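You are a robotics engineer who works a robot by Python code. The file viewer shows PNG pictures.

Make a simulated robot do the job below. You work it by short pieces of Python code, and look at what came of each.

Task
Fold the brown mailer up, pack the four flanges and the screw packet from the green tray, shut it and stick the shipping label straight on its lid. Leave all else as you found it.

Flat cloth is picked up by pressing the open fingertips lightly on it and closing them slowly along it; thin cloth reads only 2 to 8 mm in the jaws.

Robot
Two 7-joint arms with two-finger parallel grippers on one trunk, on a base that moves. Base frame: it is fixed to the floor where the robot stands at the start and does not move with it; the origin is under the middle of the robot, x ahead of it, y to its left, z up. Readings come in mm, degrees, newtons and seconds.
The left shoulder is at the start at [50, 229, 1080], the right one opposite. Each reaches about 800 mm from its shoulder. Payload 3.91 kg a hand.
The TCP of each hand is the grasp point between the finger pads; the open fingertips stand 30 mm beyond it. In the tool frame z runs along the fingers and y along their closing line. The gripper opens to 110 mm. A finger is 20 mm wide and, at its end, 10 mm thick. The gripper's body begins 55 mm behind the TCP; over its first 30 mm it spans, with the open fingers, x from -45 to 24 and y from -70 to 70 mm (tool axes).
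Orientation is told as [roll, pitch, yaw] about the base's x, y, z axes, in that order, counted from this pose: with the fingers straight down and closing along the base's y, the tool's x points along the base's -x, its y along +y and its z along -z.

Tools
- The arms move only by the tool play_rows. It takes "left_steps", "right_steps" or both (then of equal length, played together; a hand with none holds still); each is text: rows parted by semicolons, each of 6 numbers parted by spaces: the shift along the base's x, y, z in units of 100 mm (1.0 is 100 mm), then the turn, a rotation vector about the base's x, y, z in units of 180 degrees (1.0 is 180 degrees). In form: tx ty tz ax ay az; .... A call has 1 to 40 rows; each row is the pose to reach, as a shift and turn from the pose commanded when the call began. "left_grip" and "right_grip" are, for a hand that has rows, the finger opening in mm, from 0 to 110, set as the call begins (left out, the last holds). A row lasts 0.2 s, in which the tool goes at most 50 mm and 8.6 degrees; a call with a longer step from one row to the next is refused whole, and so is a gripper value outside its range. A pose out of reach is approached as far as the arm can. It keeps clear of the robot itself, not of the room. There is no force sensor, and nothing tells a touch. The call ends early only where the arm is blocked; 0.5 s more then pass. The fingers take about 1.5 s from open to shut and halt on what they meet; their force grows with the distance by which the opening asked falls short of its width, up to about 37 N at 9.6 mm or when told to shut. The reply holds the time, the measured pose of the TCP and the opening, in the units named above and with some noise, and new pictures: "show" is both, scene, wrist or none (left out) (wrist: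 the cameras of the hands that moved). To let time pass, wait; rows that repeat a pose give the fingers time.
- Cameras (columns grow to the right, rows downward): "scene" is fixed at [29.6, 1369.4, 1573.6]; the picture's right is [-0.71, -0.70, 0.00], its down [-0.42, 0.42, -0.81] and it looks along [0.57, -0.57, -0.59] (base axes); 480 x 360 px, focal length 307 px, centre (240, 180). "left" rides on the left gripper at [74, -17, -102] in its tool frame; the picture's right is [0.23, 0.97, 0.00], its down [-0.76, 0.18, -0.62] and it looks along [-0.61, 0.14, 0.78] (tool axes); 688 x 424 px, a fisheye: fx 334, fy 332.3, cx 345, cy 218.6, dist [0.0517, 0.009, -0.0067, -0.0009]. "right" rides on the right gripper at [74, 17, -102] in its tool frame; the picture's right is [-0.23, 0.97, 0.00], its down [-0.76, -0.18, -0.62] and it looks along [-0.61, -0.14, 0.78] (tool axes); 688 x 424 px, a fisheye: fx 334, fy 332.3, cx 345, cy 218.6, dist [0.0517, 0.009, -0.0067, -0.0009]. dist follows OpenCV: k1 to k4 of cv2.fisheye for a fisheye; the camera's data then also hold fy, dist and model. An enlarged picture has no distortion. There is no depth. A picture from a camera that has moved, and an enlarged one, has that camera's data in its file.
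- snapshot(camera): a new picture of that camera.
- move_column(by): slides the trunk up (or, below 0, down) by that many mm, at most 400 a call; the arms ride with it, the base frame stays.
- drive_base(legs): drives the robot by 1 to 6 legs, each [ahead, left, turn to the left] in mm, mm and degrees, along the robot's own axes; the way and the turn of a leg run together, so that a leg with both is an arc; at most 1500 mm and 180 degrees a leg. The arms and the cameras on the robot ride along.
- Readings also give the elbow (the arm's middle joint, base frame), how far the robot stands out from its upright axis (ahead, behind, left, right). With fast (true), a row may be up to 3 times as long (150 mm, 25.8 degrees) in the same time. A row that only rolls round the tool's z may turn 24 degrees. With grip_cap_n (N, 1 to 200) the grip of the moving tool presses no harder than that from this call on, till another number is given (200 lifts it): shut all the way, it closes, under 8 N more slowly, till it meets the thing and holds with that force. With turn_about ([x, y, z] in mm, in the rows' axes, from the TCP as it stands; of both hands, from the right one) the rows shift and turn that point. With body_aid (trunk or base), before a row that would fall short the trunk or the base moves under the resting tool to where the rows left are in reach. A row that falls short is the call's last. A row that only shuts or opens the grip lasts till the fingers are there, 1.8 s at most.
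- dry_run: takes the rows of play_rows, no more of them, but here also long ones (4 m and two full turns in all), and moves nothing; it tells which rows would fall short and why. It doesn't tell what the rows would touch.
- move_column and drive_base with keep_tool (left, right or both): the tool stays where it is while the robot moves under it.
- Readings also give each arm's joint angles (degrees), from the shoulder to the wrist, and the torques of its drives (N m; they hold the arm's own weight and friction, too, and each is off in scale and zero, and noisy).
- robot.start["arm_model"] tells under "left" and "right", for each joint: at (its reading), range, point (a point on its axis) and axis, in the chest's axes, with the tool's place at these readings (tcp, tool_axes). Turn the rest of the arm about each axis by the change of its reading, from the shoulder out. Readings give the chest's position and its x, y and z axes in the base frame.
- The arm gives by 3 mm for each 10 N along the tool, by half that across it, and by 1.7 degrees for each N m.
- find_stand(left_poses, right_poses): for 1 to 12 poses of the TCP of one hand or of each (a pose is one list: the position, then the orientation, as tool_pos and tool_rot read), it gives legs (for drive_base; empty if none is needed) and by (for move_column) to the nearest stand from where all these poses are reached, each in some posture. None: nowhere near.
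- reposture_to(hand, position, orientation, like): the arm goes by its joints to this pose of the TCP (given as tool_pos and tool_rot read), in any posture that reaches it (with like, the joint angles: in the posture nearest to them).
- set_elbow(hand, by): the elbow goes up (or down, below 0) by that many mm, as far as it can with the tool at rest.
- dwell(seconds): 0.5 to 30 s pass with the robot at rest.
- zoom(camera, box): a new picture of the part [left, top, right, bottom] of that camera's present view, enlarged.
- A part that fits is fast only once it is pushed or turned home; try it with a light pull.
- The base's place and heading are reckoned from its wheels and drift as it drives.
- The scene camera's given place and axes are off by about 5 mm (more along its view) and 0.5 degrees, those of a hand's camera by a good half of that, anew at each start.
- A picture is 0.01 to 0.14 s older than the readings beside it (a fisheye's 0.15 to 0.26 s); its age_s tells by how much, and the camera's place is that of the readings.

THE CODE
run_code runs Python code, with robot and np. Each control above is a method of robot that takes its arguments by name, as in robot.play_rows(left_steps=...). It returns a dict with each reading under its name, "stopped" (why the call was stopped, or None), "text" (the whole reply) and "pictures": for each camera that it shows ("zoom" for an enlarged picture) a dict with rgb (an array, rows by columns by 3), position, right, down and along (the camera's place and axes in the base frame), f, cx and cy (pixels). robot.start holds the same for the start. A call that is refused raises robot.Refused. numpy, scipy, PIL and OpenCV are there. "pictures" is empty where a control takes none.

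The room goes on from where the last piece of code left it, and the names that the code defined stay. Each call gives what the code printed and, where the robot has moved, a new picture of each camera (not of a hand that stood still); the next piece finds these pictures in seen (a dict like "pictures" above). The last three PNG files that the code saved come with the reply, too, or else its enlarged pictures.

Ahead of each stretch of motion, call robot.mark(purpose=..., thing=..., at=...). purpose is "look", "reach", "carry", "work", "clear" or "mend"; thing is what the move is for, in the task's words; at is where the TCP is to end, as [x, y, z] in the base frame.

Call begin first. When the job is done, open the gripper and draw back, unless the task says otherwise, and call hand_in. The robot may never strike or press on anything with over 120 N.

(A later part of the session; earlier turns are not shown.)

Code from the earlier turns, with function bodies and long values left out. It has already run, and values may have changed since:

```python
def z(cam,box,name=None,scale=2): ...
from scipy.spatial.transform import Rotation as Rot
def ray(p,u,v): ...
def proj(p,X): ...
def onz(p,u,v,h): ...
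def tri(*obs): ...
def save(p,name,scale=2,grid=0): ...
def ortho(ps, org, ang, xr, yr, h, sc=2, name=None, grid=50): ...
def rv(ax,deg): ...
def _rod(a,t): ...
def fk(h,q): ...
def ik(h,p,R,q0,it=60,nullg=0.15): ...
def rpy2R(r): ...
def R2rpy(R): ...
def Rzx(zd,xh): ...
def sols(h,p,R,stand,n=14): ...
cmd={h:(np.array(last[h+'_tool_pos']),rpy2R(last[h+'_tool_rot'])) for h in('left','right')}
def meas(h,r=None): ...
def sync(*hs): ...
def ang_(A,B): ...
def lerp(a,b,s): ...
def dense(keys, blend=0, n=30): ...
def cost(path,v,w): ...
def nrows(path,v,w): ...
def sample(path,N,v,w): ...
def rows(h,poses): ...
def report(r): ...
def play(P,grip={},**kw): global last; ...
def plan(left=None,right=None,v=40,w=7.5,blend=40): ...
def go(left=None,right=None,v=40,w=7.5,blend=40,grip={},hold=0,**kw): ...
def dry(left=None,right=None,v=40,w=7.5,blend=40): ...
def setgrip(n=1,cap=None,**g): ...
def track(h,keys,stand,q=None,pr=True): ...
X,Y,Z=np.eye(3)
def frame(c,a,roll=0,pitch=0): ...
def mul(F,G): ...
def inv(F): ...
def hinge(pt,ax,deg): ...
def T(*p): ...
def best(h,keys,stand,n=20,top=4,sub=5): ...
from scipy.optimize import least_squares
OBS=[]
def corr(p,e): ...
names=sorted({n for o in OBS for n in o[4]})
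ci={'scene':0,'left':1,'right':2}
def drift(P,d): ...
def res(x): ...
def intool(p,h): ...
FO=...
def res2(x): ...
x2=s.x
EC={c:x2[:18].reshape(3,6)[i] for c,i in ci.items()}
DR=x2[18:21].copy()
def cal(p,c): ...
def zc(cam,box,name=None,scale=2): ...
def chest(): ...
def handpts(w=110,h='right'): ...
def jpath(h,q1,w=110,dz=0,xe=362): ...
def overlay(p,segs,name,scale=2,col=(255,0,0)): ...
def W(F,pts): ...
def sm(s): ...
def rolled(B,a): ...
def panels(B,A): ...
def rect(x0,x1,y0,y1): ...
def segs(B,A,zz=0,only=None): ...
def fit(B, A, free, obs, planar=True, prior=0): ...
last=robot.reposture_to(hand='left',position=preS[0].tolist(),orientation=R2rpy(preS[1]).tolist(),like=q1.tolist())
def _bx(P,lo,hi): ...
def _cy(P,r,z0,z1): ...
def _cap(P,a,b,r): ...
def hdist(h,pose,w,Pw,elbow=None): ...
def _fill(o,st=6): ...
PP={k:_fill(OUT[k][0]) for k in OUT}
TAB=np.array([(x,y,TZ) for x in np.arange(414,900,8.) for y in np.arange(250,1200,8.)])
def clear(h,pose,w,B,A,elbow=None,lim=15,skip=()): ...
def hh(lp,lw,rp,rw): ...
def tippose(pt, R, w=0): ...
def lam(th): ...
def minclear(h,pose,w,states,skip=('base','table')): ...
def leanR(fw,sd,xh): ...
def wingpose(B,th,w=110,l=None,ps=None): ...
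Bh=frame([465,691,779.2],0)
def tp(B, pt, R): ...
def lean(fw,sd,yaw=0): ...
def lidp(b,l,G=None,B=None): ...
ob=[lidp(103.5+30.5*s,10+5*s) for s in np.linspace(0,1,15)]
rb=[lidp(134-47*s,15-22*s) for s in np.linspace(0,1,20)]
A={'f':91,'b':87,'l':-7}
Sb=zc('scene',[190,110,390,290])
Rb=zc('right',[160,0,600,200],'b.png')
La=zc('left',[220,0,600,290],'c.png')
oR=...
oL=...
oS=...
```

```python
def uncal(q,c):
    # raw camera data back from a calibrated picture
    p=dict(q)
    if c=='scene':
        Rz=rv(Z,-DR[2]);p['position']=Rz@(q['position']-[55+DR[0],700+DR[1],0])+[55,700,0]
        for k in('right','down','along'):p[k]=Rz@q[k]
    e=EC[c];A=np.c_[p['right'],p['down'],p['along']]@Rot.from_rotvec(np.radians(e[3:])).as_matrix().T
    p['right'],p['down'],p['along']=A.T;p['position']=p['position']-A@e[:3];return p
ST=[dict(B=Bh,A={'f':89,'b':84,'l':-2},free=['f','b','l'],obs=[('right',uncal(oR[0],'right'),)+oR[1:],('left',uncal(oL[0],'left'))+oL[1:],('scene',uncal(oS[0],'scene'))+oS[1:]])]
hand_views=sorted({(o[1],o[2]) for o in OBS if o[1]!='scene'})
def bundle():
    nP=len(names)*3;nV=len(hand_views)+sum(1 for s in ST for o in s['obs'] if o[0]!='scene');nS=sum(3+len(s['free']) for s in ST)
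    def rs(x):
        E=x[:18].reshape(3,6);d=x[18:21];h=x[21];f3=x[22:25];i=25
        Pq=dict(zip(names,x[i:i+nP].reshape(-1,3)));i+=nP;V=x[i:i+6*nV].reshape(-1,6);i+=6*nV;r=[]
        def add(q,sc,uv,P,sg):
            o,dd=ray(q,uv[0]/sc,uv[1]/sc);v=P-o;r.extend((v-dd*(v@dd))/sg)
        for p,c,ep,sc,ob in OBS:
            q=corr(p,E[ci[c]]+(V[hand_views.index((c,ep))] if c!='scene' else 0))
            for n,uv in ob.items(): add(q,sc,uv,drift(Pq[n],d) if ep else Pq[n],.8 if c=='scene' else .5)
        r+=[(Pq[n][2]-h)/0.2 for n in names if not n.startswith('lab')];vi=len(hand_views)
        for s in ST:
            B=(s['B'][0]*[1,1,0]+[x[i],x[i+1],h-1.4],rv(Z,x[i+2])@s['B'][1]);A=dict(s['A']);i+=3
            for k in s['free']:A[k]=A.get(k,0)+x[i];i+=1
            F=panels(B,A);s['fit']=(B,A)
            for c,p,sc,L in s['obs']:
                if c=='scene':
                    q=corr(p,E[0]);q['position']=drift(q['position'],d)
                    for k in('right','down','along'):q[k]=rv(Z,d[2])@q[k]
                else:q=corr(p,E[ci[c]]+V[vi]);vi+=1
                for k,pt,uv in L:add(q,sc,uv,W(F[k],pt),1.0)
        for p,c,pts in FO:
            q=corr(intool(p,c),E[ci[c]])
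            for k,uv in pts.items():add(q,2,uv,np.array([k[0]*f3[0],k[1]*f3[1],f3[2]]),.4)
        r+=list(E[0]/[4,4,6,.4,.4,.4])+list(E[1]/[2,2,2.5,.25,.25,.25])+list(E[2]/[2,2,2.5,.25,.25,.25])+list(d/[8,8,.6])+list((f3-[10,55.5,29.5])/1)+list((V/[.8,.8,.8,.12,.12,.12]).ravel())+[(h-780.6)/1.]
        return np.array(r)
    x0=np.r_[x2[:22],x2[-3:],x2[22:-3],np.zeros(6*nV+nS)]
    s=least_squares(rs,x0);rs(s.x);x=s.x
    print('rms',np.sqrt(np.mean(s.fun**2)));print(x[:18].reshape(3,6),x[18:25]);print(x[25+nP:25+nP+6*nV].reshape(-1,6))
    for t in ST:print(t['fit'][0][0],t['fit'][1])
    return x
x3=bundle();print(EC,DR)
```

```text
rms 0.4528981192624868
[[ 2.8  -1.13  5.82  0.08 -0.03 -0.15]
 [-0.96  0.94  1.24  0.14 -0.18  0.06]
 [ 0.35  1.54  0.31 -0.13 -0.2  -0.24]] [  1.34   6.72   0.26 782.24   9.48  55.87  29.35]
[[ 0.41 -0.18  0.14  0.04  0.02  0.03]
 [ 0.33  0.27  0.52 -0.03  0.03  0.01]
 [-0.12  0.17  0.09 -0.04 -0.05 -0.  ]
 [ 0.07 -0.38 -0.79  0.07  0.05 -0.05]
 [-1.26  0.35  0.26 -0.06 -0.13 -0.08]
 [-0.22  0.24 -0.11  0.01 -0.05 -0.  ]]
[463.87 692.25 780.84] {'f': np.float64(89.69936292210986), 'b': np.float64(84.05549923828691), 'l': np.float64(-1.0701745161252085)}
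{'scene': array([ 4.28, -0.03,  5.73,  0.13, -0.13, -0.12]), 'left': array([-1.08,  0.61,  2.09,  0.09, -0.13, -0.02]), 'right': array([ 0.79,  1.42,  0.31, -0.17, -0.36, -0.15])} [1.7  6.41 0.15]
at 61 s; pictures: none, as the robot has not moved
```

```python
EC={c:x3[:18].reshape(3,6)[i] for c,i in ci.items()};DR=x3[18:21].copy()
TZ=778.8;TAB[:,2]=TZ
Bh=frame([464,692,780.2],0.3);An={'f':89.7,'b':84,'l':-1.5}
def touch(h,B,A,panel,pt,R,w=0,parts=('finger',)):
    # slide the fingertip along the panel's normal until it just touches the outer face
    F=panels(B,A)[panel];Pw=W(F,PP[panel]);n=F[1][:,2];lo,hi=-60.,5.
    mk=lambda t:(W(F,[pt[0],pt[1],t])-30*R[:,2],R)
    t=lo
    for i in range(30):
        D=hdist(h,mk(t),w,Pw);g=min(D[k].min() for k in parts)-1.4
        if g<.1:break
        t+=g
    return mk(t)
def earpath(side,wall,B,A,top=147,back=82):
    s=1 if side=='L' else -1;h='left' if side=='L' else 'right';k='e'+wall+side;out=[];sx=1 if wall=='b' else -1
    for a in list(np.linspace(0,top,22))+list(np.linspace(top,back,10)[1:]):
        fw=np.interp(a,[20,120],[0,14]) if wall=='b' else np.interp(a,[0,147],[10,4])
        A2=dict(A);A2[k]=a;out.append((touch(h,B,A2,k,(sx*(89.5+21),s*(131+57)),lean(fw,-s*38)),A2))
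    return out
holdL=tippose(W(Bh,[10,22,1.4]),lean(2,-34))
c=cmd['left'];kL=[(c[0]+[-8,62,8],c[1]),tp(Bh,[30,190,150],Rzx([.1,-.8,-.6],[-.75,-.3,.5])),(holdL[0]+[0,40,62],holdL[1])]
for g in plan(left=kL,blend=45)['left']:print(g[0].round(0),clear('left',g,50,Bh,An,lim=14))
track('left',[c]+kL+[holdL],chest());dry(left=kL+[holdL],blend=45)
print('hold',clear('left',holdL,0,Bh,An,lim=25))
eb=earpath('R','b',Bh,An);ef=earpath('R','f',Bh,dict(An,ebR=97))
for g,A in (eb+ef)[::3]:print(round(A.get('efR',A['ebR'])),(g[0]+30*g[1][:,2]-Bh[0]).round(0),clear('right',g,0,Bh,A,lim=12),hh(holdL,0,g,0))
```

```text
[570. 886. 937.] {}
[561. 912. 941.] {'finger-wL': 13}
[552. 920. 943.] {'finger-wL': 4}
[543. 921. 944.] {'finger-wL': 3}
[535. 920. 945.] {'finger-wL': 5}
[527. 918. 946.] {'finger-wL': 9}
[519. 915. 946.] {}
[511. 911. 946.] {}
[503. 906. 944.] {}
[496. 898. 942.] {}
[490. 887. 937.] {}
[485. 869. 928.] {}
[482. 846. 915.] {}
[480. 823. 902.] {}
[477. 801. 890.] {}
[474. 781. 879.] {}
[473. 771. 873.] {}
   left [ 53.  51. -59.  68. -30.  78. -86.] margin 37 err 0.0 elbow [ 277. 1163. 1025.] wrist [ 570. 1117.  977.]
   left [  49.   68.  -55.  107.  -60.   58. -117.] margin 37 err 0.0 elbow [ 213. 1213. 1063.] wrist [ 470. 1057. 1061.]
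   left [  58.   44.  -72.  110.  -97.   63. -121.] margin 34 err 0.0 elbow [ 310. 1133. 1022.] wrist [ 467.  877. 1031.]
   left [  58.   37.  -82.  103. -102.   53. -119.] margin 35 err 0.0 elbow [ 328. 1101. 1006.] wrist [467. 837. 969.]
19 rows: every row is in reach
hold {'finger-base': 0, 'finger-table': 2}
0 [ 109. -187.   19.] {'finger-ebR': 0} 210
21 [  85. -189.   22.] {'finger-ebR': 0} 203
42 [  65. -182.   24.] {'finger-ebR': 0} 192
63 [  48. -168.   26.] {'finger-ebR': 0} 175
84 [  37. -147.   27.] {'finger-ebR': 0} 154
105 [  35. -124.   27.] {'finger-ebR': 0} 131
126 [  41. -105.   26.] {'finger-ebR': 0} 112
147 [ 52. -89.  25.] {'finger-ebR': 0} 98
125 [  41. -106.   26.] {'finger-ebR': 0} 113
104 [  35. -126.   27.] {'finger-ebR': 0} 133
82 [  38. -150.   27.] {'finger-ebR': 0} 156
14 [ -87. -190.   21.] {'finger-efR': 0} 211
35 [ -65. -185.   21.] {'finger-efR': 0} 200
56 [ -48. -174.   21.] {'finger-efR': 0} 185
77 [ -36. -154.   21.] {'finger-efR': 0} 163
98 [ -31. -134.   21.] {'finger-efR': 0} 143
119 [ -33. -114.   21.] {'finger-efR': 0} 124
140 [-43. -96.  21.] {'finger-efR': 0} 108
133 [ -38. -103.   21.] {'finger-efR': 0} 114
111 [ -32. -121.   21.] {'finger-efR': 0} 130
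89 [ -32. -141.   21.] {'finger-efR': 0} 150
at 61 s; pictures: scene
```

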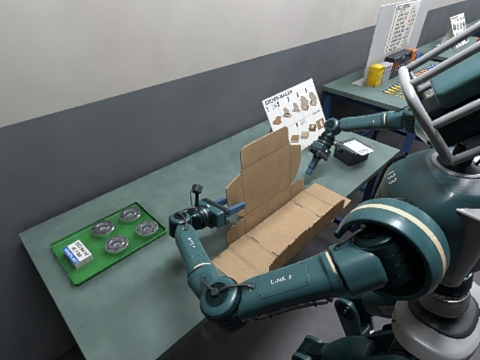

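```python
kL=[(c[0]+[-6,80,8],c[1]),tp(Bh,[25,205,150],Rzx([.1,-.8,-.6],[-.75,-.3,.5])),(holdL[0]+[0,40,62],holdL[1])]
print(min(minclear('left',g,50,[(Bh,An)]) for g in plan(left=kL,blend=45)['left']))
robot.mark(purpose='reach',thing='base of the brown mailer, to hold it down',at=holdL[0].round().tolist())
go(left=kL,blend=45,v=38)
g0=eb[0][0]
go(left=[(holdL[0]+[0,2,10],holdL[1]),(holdL[0]-[0,0,3.5],holdL[1])],right=[(g0[0]+[9,-30,14],g0[1]),(g0[0]+[7,0,0],g0[1])],v=18,blend=8,grip={'left':0})
Rb=zc('right',[160,0,600,250]);overlay(Rb,segs(Bh,An),'a.png',2)
```

```text
18.682011538090403
t 65.0 stopped None
  left [474.3 770.6 871.7] err [ 1.3 -0.2 -1.4] 0.3deg w 50.5 q [  59   44  -72  110  -97   62 -121]
  right [570.4 411.1 856.6] err [ 1.4 -2.6 -0.6] 0.1deg w 0.0 q [  82   55 -103   71  135  -64   -2]
t 66.7 stopped None
  left [473.5 730.9 812.5] err [0.5 0.1 4.9] 0.3deg w 0.1 q [  54   36  -76  103 -105   57 -121]
  right [580.4 484.5 823.6] err [ 0.2 -1.6  0.6] 0.2deg w 0.0 q [  79   46 -105   72  132  -55    5]
at 67 s; pictures: scene, right, left, a.png
```

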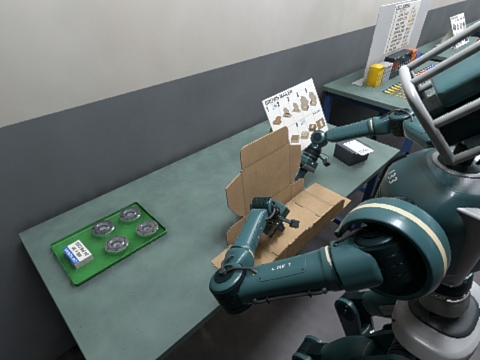

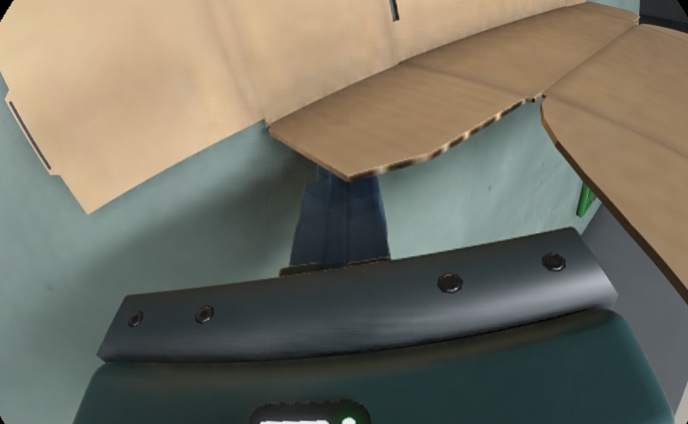

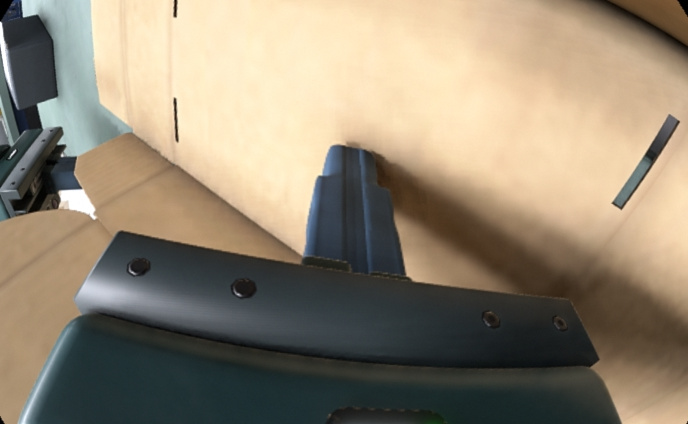

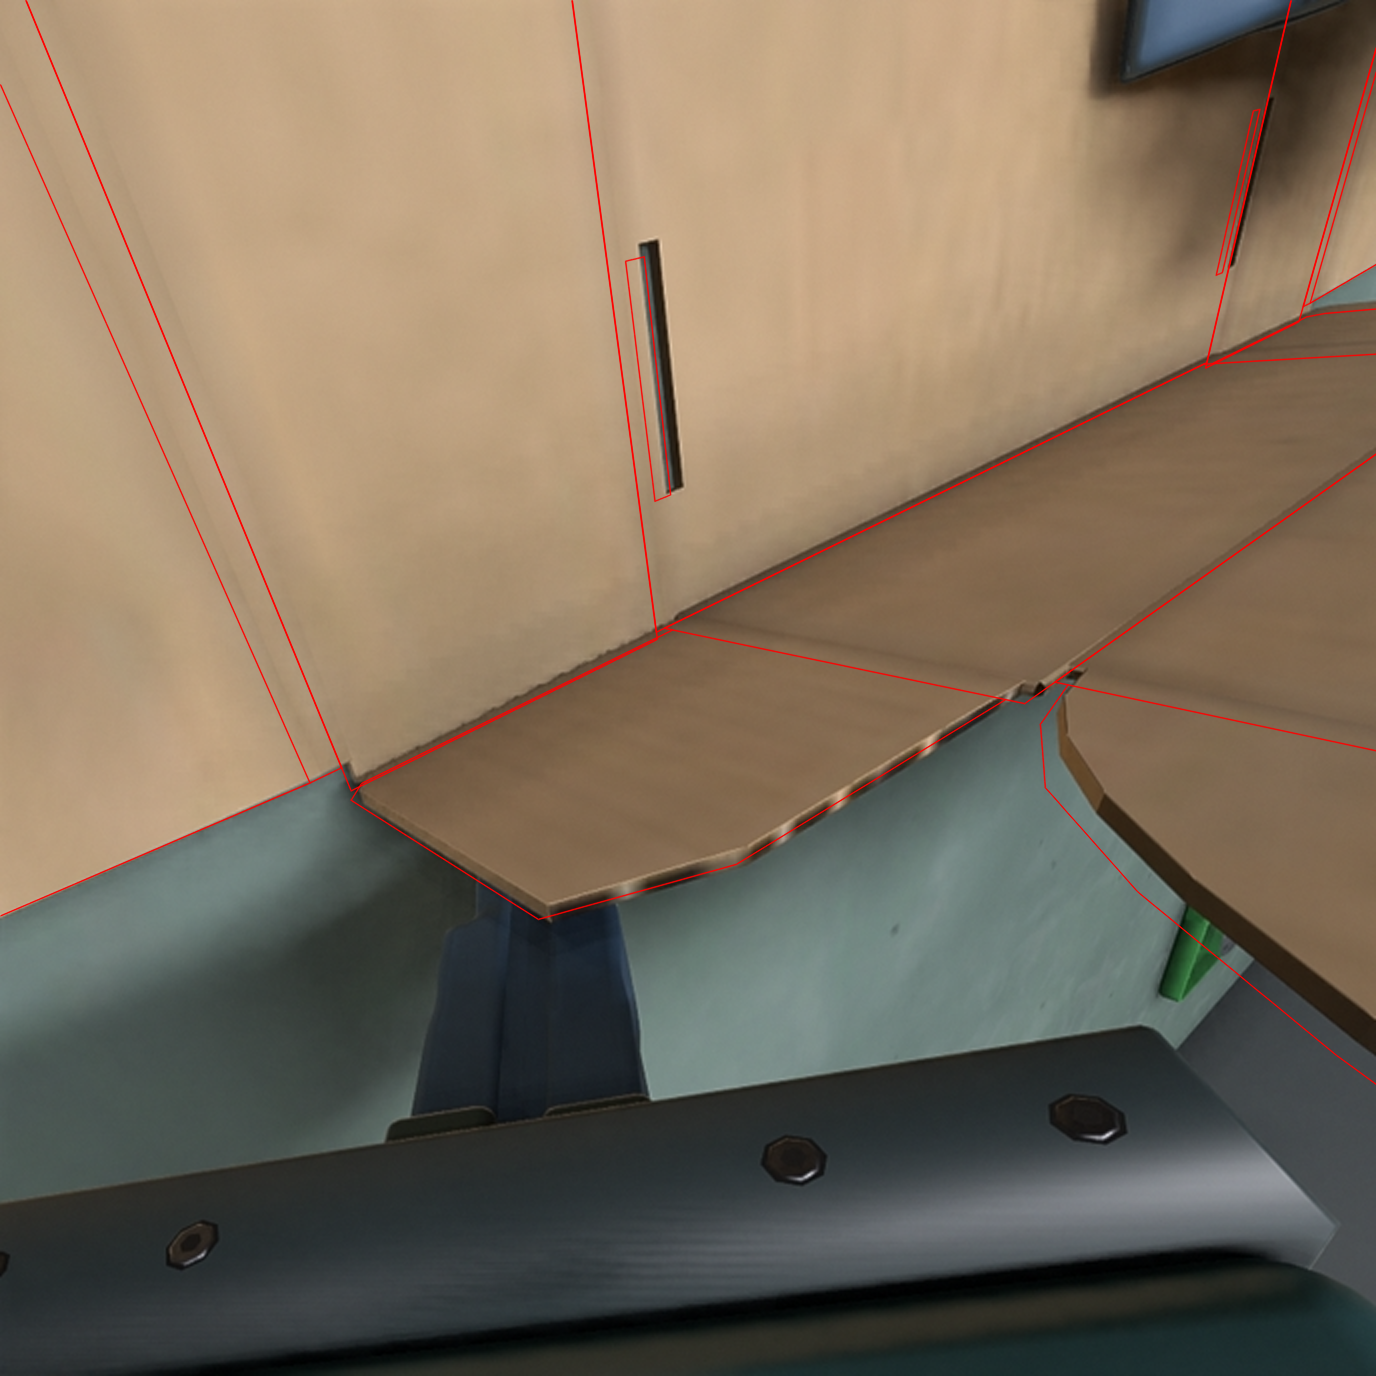

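```python
robot.mark(purpose='work',thing='right back ear of the brown mailer',at=eb[-1][0][0].round().tolist())
go(right=[g for g,A in eb[:22]],v=20,hold=1)
Rt=zc('right',[140,0,640,280]);overlay(Rt,segs(Bh,dict(An,ebR=147)),'a.png',1)
go(right=[g for g,A in eb[22:]]+[eb[-1][0]]*3,v=22)
Rb=zc('right',[140,0,640,280]);overlay(Rb,segs(Bh,dict(An,ebR=97)),'b.png',2)
La=zc('left',[0,0,300,260]);overlay(La,segs(Bh,dict(An,ebR=97)),'c.png',2)
```

```text
t 69.1 stopped None
  left [475.1 732.8 812.2] err [2.1 2.  4.6] 0.4deg w 0.1 q [  54   36  -76  103 -105   57 -120]
  right [510.7 584.1 827.8] err [ 0.2 -1.  -0.7] 0.3deg w 0.0 q [  90   47 -122  105  102  -22   47]
t 70.5 stopped None
  left [474.8 732.3 812.1] err [1.8 1.5 4.5] 0.4deg w 0.1 q [  54   36  -76  103 -105   57 -120]
  right [496.8 525.3 828.3] err [-1.5  1.2 -2. ] 0.3deg w 0.0 q [  86   58 -115  103  115  -33   26]
at 71 s; pictures: scene, right, a.png, b.png, c.png
```

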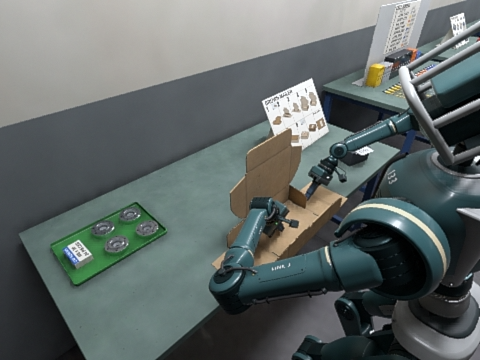

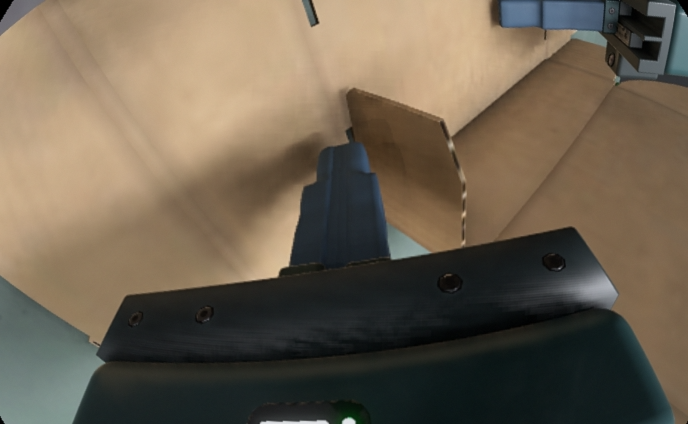

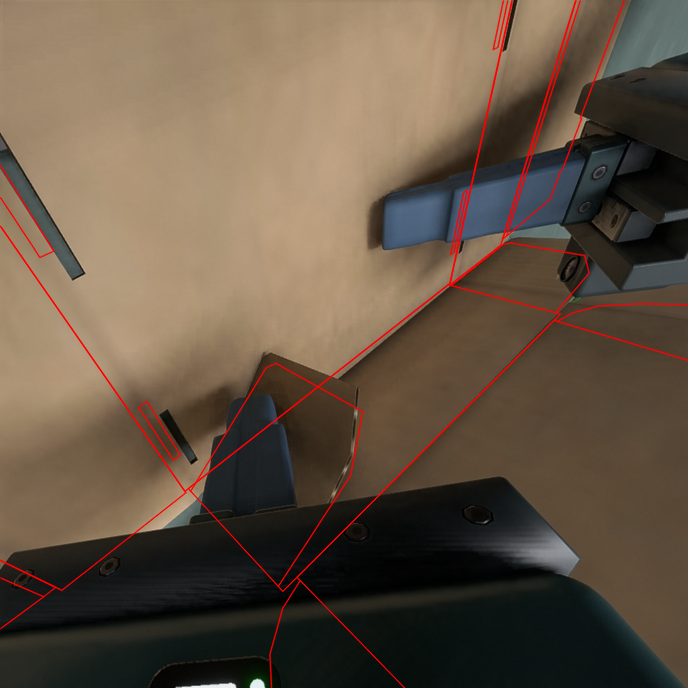

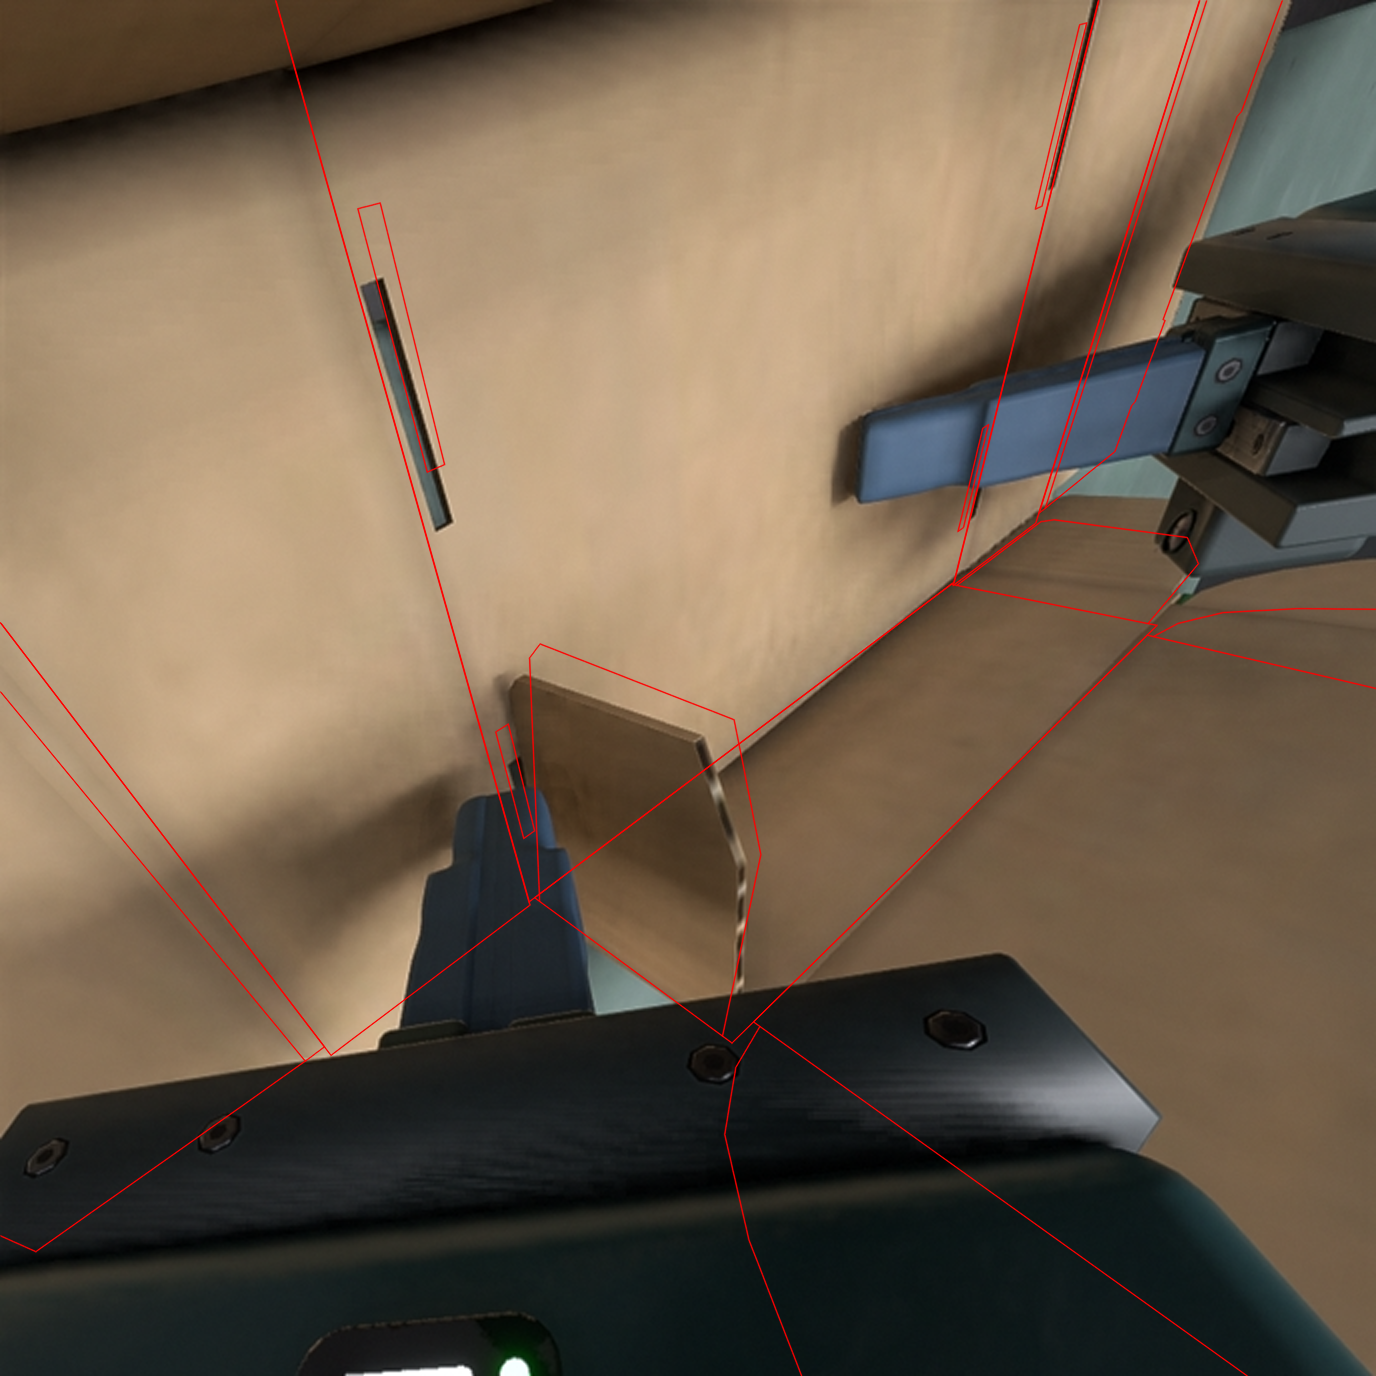

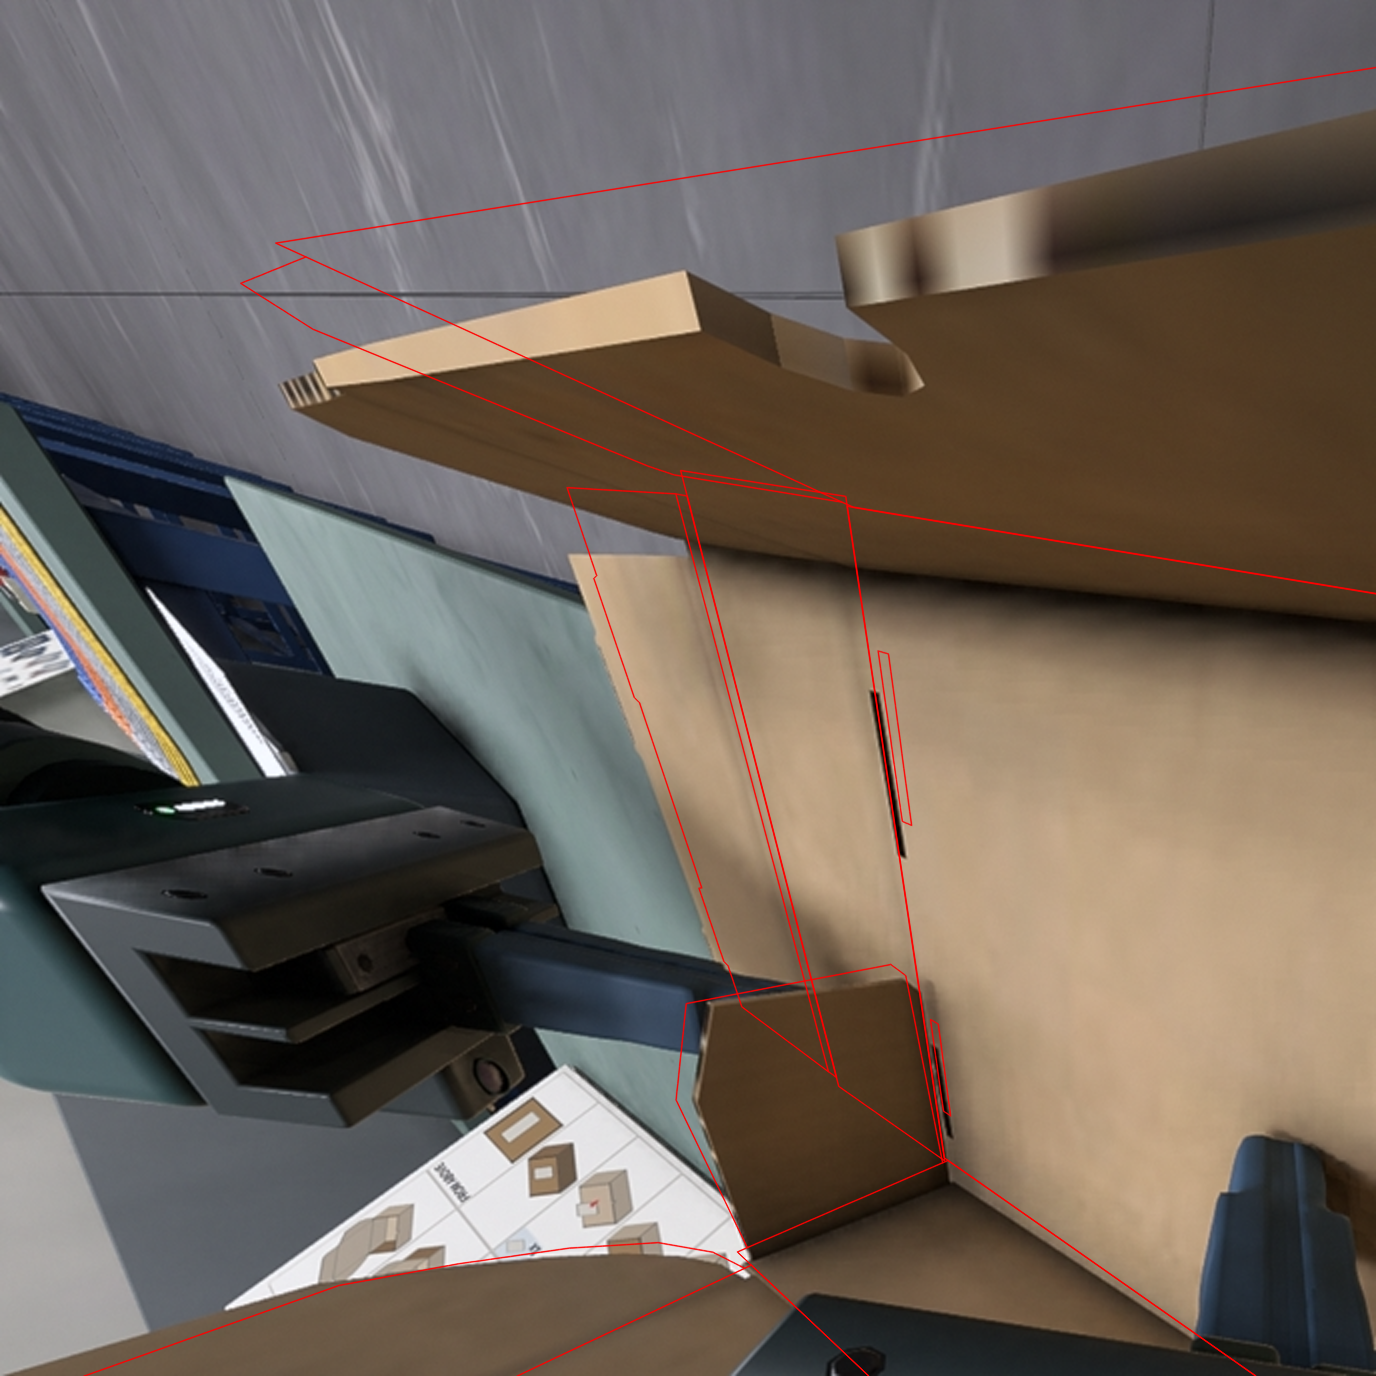

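```python
oR=(Rb,2,[('base',(-65.6,-127,1.4),(371,283)),('base',(-29.3,-127,1.4),(444,526)),('base',(29.3,-127,1.4),(514,761)),('base',(-29.3,127,1.4),(1051,188)),('base',(65.6,127,1.4),(975,516)),('ebR',(149.7,-215.3,0),(701,739)),('ebR',(161.7,-190.5,0),(741,862)),('ebR',(96,-215.3,0),(524,678))])
oL=(La,2,[('base',(-65.6,-127,1.4),(874,691)),('base',(-29.3,-127,1.4),(903,857)),('base',(65.6,-127,1.4),(951,1136)),('iR',(-83.5,-294.7,1.4),(568,555)),('ebR',(149.7,-215.3,0),(708,1003)),('ebR',(96,-215.3,0),(906,979)),('front',(-167.5,-131,1.4),(329,388)),('front',(-167.5,-11,1.4),(701,330))])
for o in([oR],[oL],[oR,oL]): Bf,Af=fit(Bh,dict(An,ebR=97),['x','y','rz','f','b','ebR'],o)
Sb=zc('scene',[190,110,390,290]);overlay(Sb,segs(Bf,Af),'a.png',3)
```

```text
res [1.1 0.4 1.  1.8 1.9 0.  0.3 0.3]
B [466.81 691.44 780.2 ] [0.   0.   3.33] {'f': 89.7, 'b': 88.1, 'l': -1.5, 'ebR': 95.4}
res [0.4 0.7 0.8 2.8 0.4 0.4 0.4 0.2]
B [466.4  690.57 780.2 ] [0.   0.   3.09] {'f': 91.4, 'b': 88.7, 'l': -1.5, 'ebR': 93.9}
res [0.2 1.  1.4 1.9 2.1 0.7 0.2 1.2 0.4 0.5 0.4 3.  1.7 1.2 0.5 0.3]
B [466.34 691.08 780.2 ] [0.   0.   3.14] {'f': 91.4, 'b': 88.0, 'l': -1.5, 'ebR': 95.0}
at 71 s; pictures: a.png
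```

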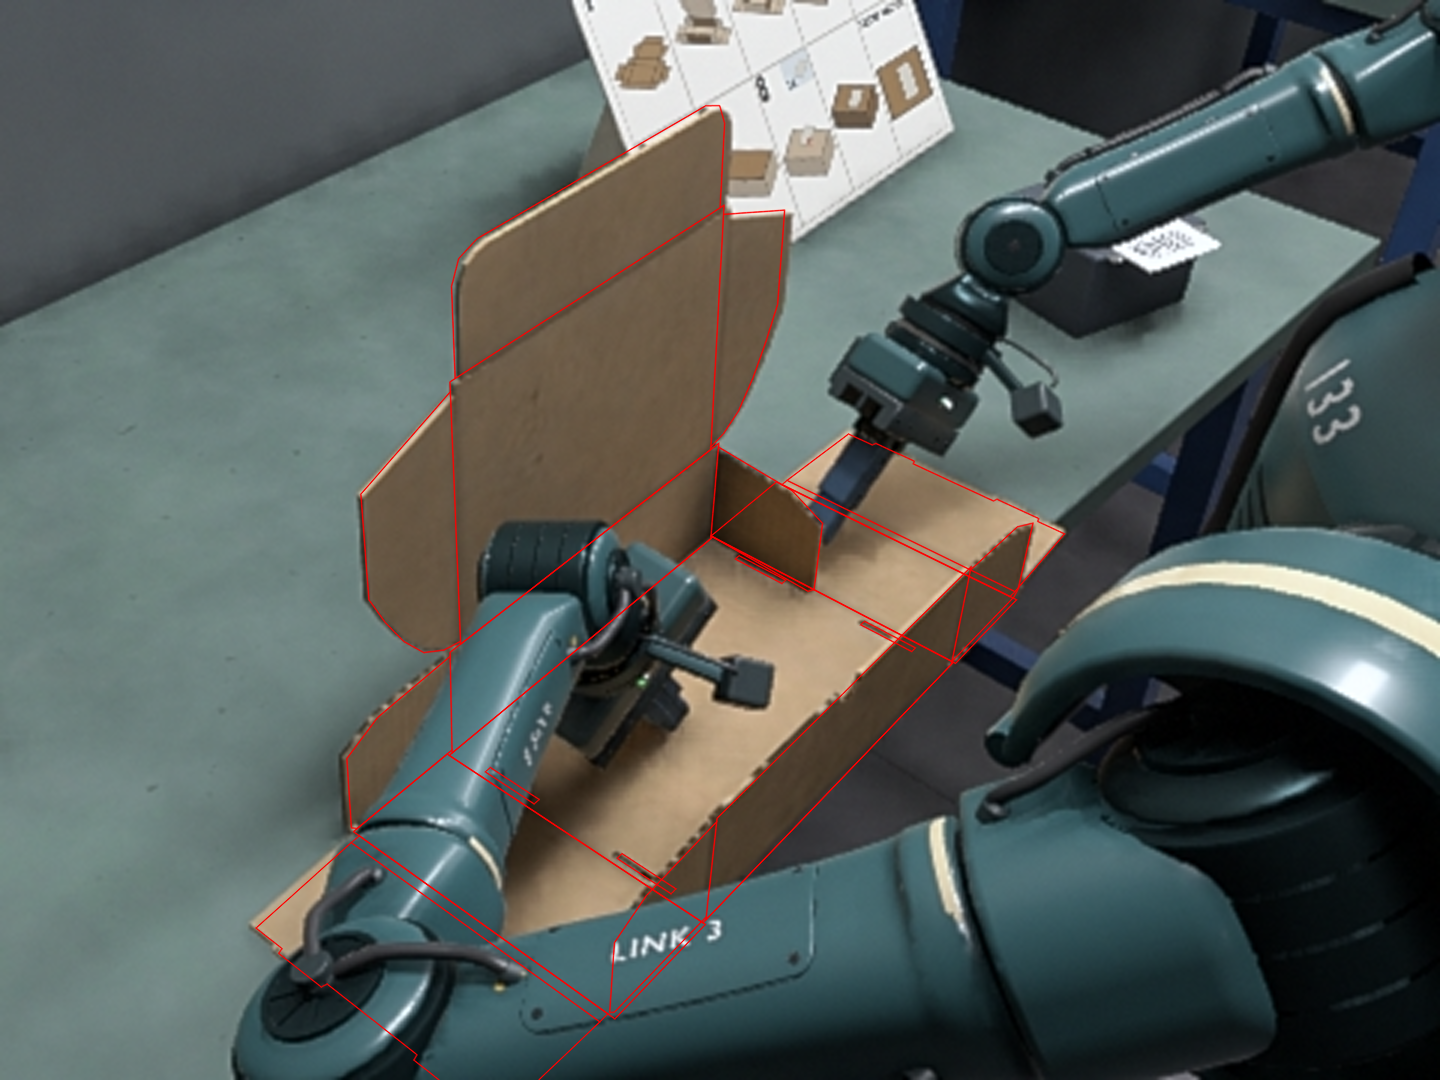

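```python
Bh,An=Bf,{k:float(v) for k,v in Af.items()}
ef=earpath('R','f',Bh,An);g0=ef[0][0];Rq=g0[1]
via=[tp(Bh,[-20,-225,24],Bh[1].T@Rq),tp(Bh,[-72,-246,24],Bh[1].T@Rq),tp(Bh,[-116,-240,22],Bh[1].T@Rq),(g0[0]+[-10,0,0],Rq)]
path=dense([cmd['right']]+via+[g0],25)[:-1]+[g for g,A in ef[:22]]
print(min(minclear('right',g,0,[(Bh,An)],skip=('base','sR','rR','iR')) for g in dense([cmd['right']]+via,25)[8::3]))
dry(right=path,v=26)
robot.mark(purpose='work',thing='right front ear of the brown mailer',at=ef[-1][0][0].round().tolist())
go(right=path[1:],v=24,hold=1)
go(right=[g for g,A in ef[22:]]+[ef[-1][0]]*3,v=22)
Rb=zc('right',[140,0,640,280]);overlay(Rb,segs(Bh,dict(An,efR=95)),'b.png',2)
La=zc('left',[0,0,300,260]);overlay(La,segs(Bh,dict(An,efR=95)),'c.png',2)
```

```text
9.76503407986985
17 rows: every row is in reach
t 74.8 stopped None
  left [472.1 732.5 811.6] err [-0.9  1.7  4. ] 0.4deg w 0.1 q [  54   36  -77  103 -104   57 -120]
  right [422.  579.8 824.6] err [-0.6 -0.2  0.8] 0.3deg w 0.0 q [  88   55 -122  118   95  -27   51]
t 76.3 stopped None
  left [472.1 732.5 811.6] err [-0.9  1.7  4. ] 0.3deg w 0.1 q [  54   36  -77  103 -104   57 -120]
  right [437.  523.9 824.7] err [-0.9  1.1  1.3] 0.3deg w 0.0 q [  85   64 -118  115  105  -31   34]
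at 76 s; pictures: scene, right, b.png, c.png
```

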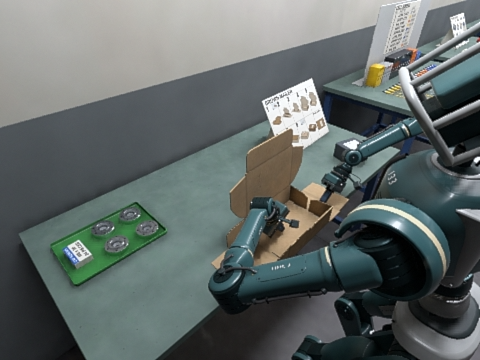

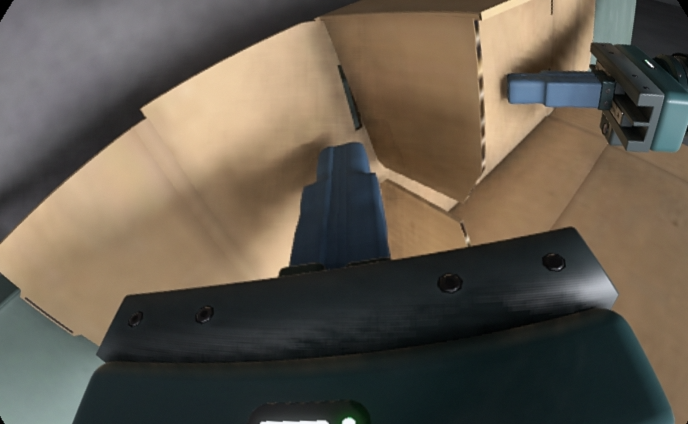

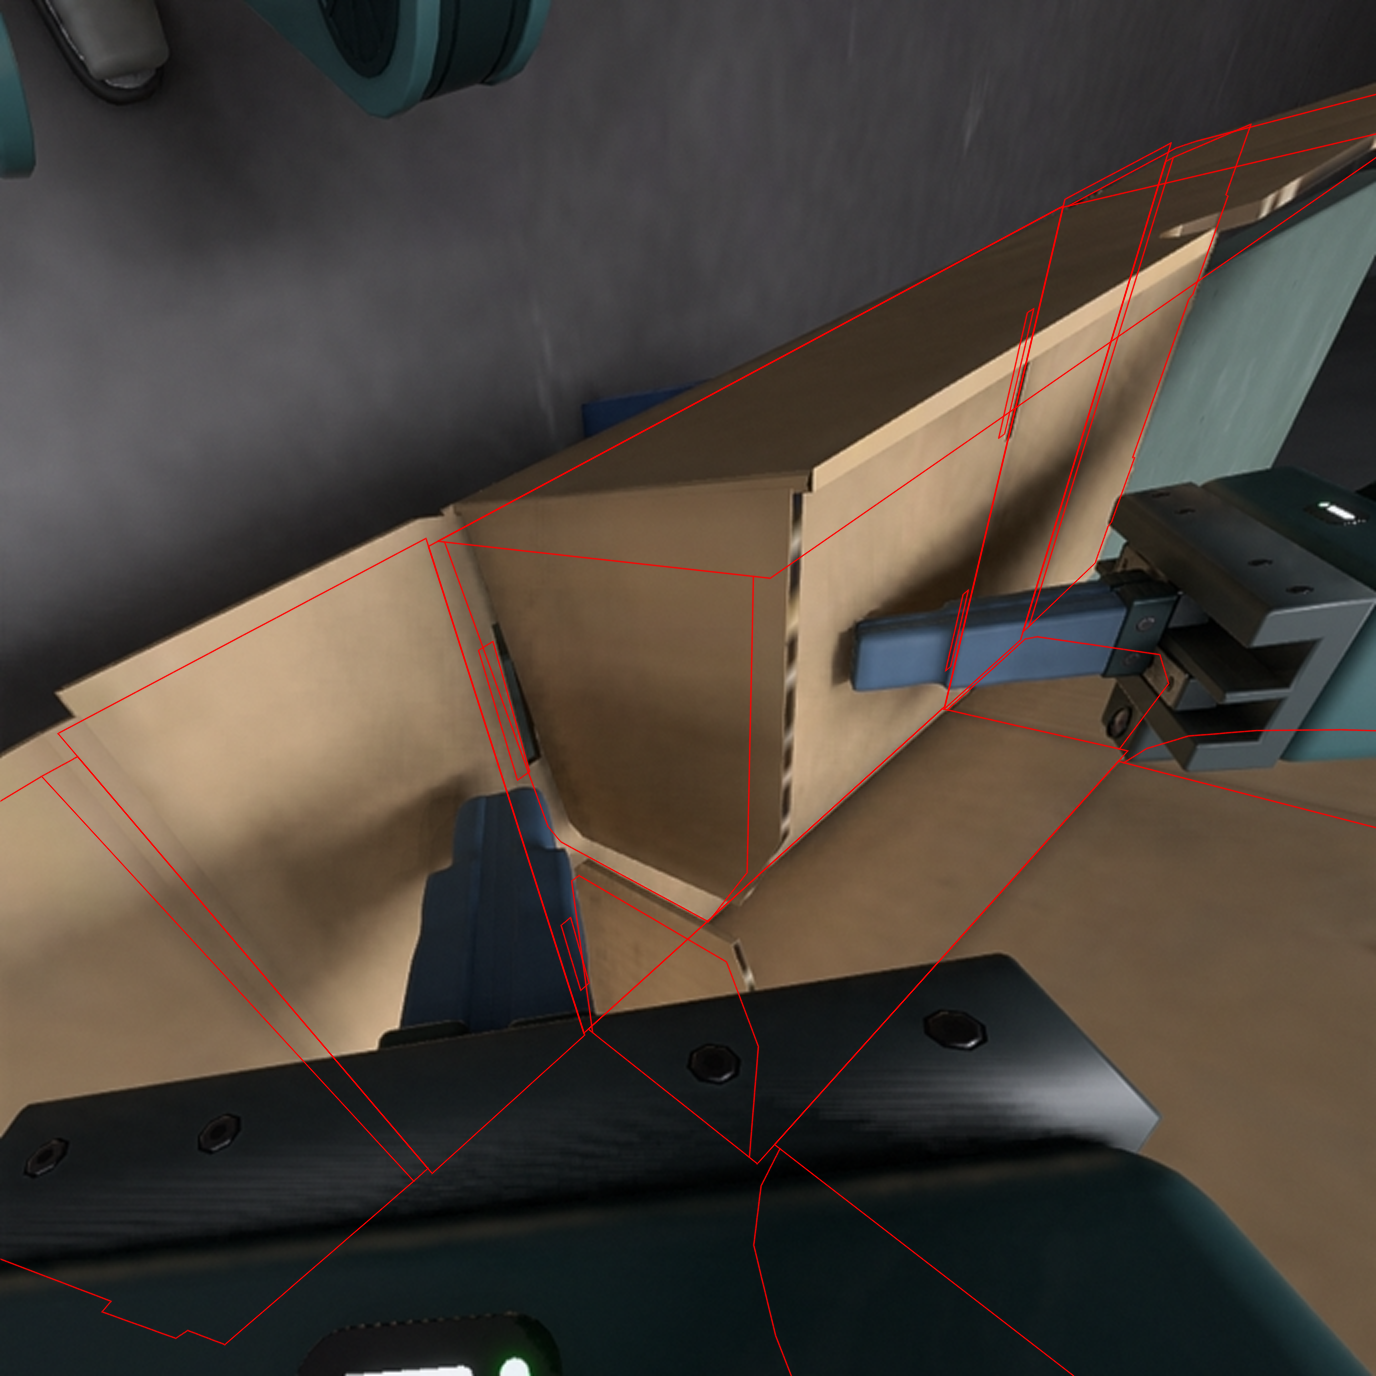

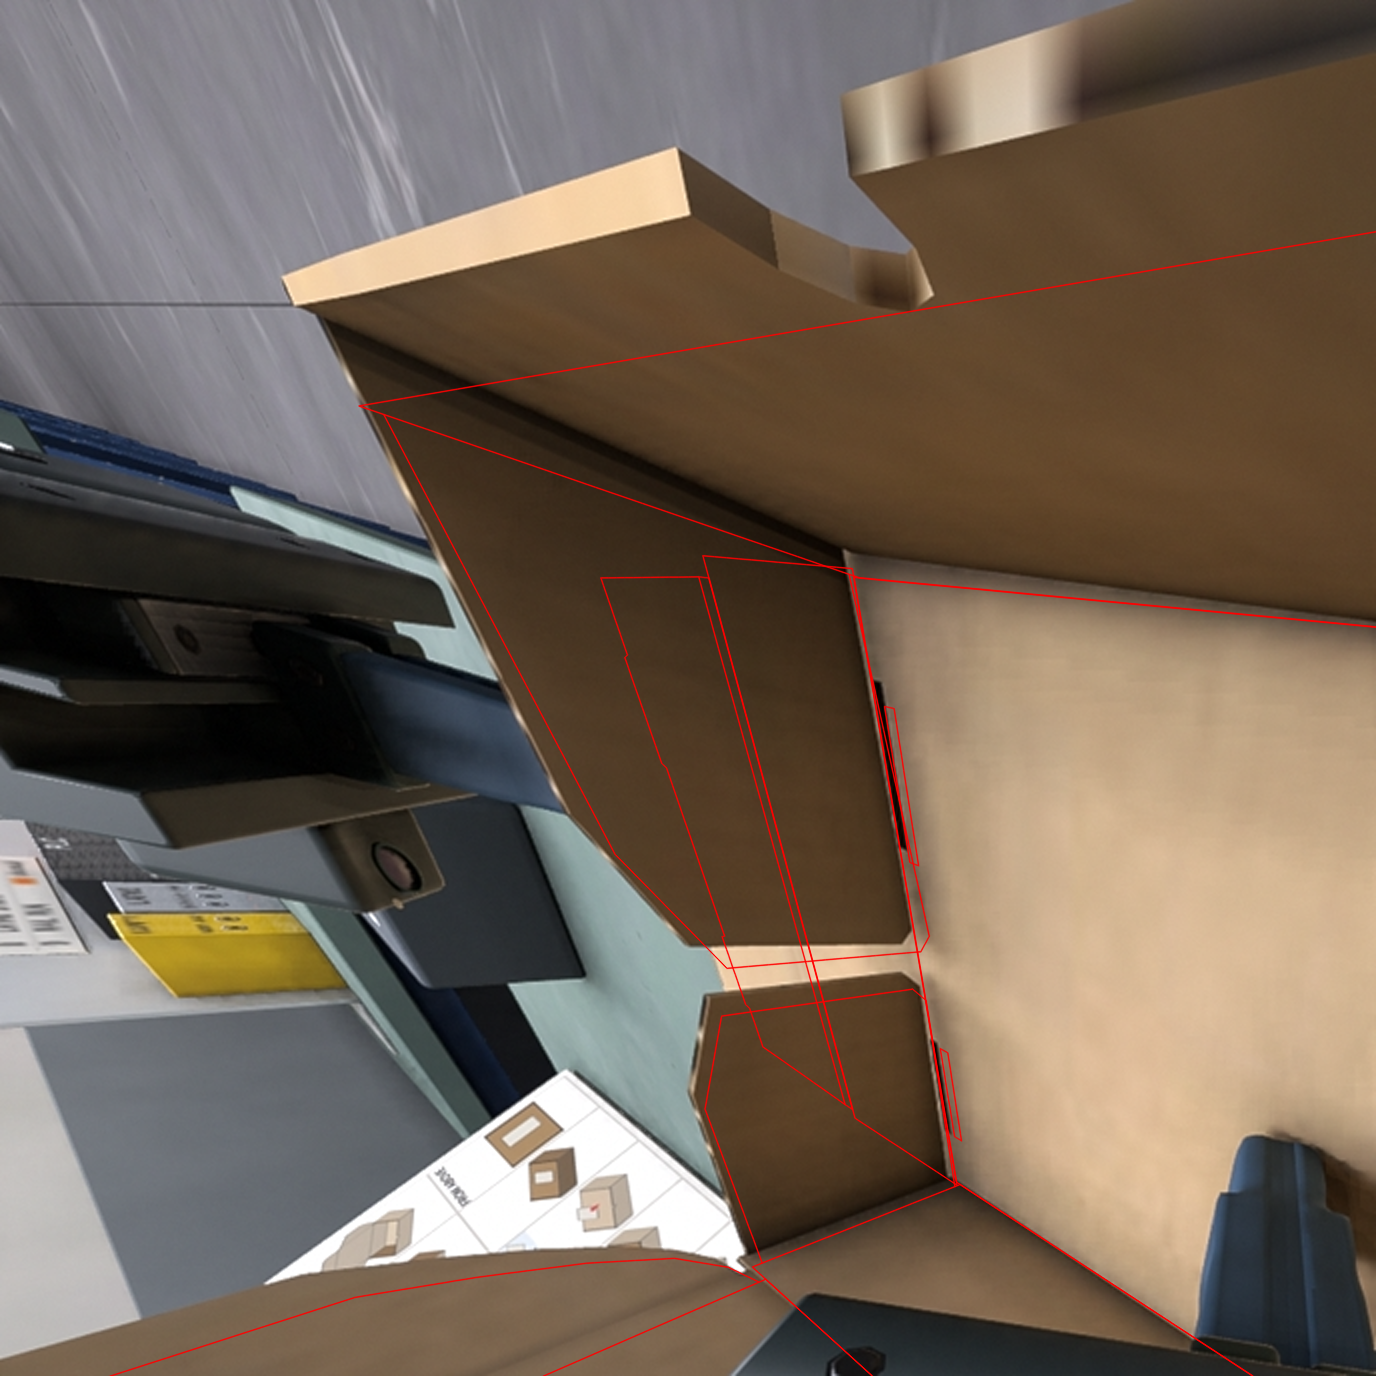

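```python
oR=(Rb,2,[('base',(-65.6,-129.2,1.4),(493,626)),('base',(-29.3,-129.2,1.4),(528,765)),('base',(-29.3,127,1.4),(1009,436)),('sR',(-91,-212.5,1.4),(56,692)),('front',(-167.5,-131,0),(813,479)),('efR',(-149.7,-215.3,-1.4),(737,905)),('ebR',(149.7,-215.3,0),(738,942)),('ebR',(96,-215.3,0),(588,861)),('front',(-167.5,-11,0),(1214,237))])
oL=(La,2,[('base',(-65.6,-127,1.4),(877,681)),('base',(-29.3,-127,1.4),(903,848)),('base',(29.3,-127,1.4),(934,1041)),('efR',(-149.7,-215.3,0),(689,946)),('efR',(-96,-215.3,0),(904,942)),('ebR',(149.7,-215.3,0),(706,995)),('ebR',(96,-215.3,0),(902,973)),('front',(-167.5,-131,1.4),(296,305)),('front',(-167.5,-11,1.4),(691,213))])
for o in([oR],[oL],[oR,oL]): Bf,Af=fit(Bh,dict(An,efR=95),['x','y','rz','f','b','ebR','efR'],o)
print(last['left_joint torques'])
```

```text
res [0.3 0.5 0.4 1.3 1.7 0.7 0.3 0.5 1.1]
B [465.4  694.31 780.2 ] [0.   0.   1.99] {'f': 87.4, 'b': 87.9, 'l': -1.5, 'ebR': 95.9, 'efR': 95.5}
res [1.6 0.5 0.4 2.1 0.6 0.3 0.2 1.8 0.1]
B [464.77 689.03 780.2 ] [0.   0.   2.43] {'f': 87.0, 'b': 88.2, 'l': -1.5, 'ebR': 92.7, 'efR': 98.3}
res [1.4 1.4 0.6 0.4 2.4 1.3 2.2 1.5 1.5 2.3 2.2 2.  2.4 1.3 2.9 2.6 2.5 1.9]
B [464.87 692.76 780.2 ] [0.   0.   1.88] {'f': 87.5, 'b': 87.3, 'l': -1.5, 'ebR': 95.3, 'efR': 95.8}
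[8.22, -0.15, 3.16, -0.21, -0.09, -0.21, -0.11]
at 76 s; pictures: none, as the robot has not moved
```

```python
Bh=frame([465,692,780.2],2.2);An={'f':87.4,'b':88,'l':-1.5,'ebR':95,'efR':95.5}
TAB=np.array([(x,y,TZ) for x in np.arange(414,900,6.) for y in np.arange(150,1250,6.)]+[(414,y,TZ-k) for y in np.arange(150,1250,4.) for k in(5,10,15,20,25,30)])
def flappath(side,B,A,x0=-76,x1=-62):
    s=1 if side=='L' else -1;h='left' if side=='L' else 'right';out=[]
    for ph in np.linspace(0,90,19):
        ld=7.5*min(1,ph/20);A2=dict(A);A2.update({'s'+side:ph,'r'+side:ld,'i'+side:ld})
        R=B[1]@lean(np.interp(ph,[15,70],[24,0]),-s*np.interp(ph,[40,90],[52,46]))
        out.append((touch(h,B,A2,'i'+side,(np.interp(ph,[15,85],[x0,x1]),s*np.interp(ph,[0,15,85],[279,278,262])),R),A2))
    return out
fp=flappath('R',Bh,An)
def rel(B,g,w=0): return (inv(B)[0]+B[1].T@(g[0]+30*g[1][:,2]))
for g,A in fp[::2]:print(round(A['sR']),rel(Bh,g).round(0),clear('right',g,0,Bh,A,lim=12))
```

```text
0 [ -76. -279.  -32.] {'finger-iR': 0, 'finger-table': 5, 'body-table': 10}
10 [ -76. -281.   12.] {'finger-iR': 0, 'finger-table': 8}
20 [ -75. -268.   53.] {'finger-iR': 0}
30 [ -73. -254.   75.] {'finger-iR': 0}
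40 [ -71. -238.   93.] {'finger-iR': 0}
50 [ -69. -219.  108.] {'finger-iR': 0}
60 [ -67. -197.  119.] {'finger-iR': 0}
70 [ -65. -174.  126.] {'finger-iR': 0}
80 [ -63. -149.  129.] {'finger-iR': 0}
90 [ -62. -126.  128.] {'finger-iR': 0}
at 76 s; pictures: none, as the robot has not moved
```

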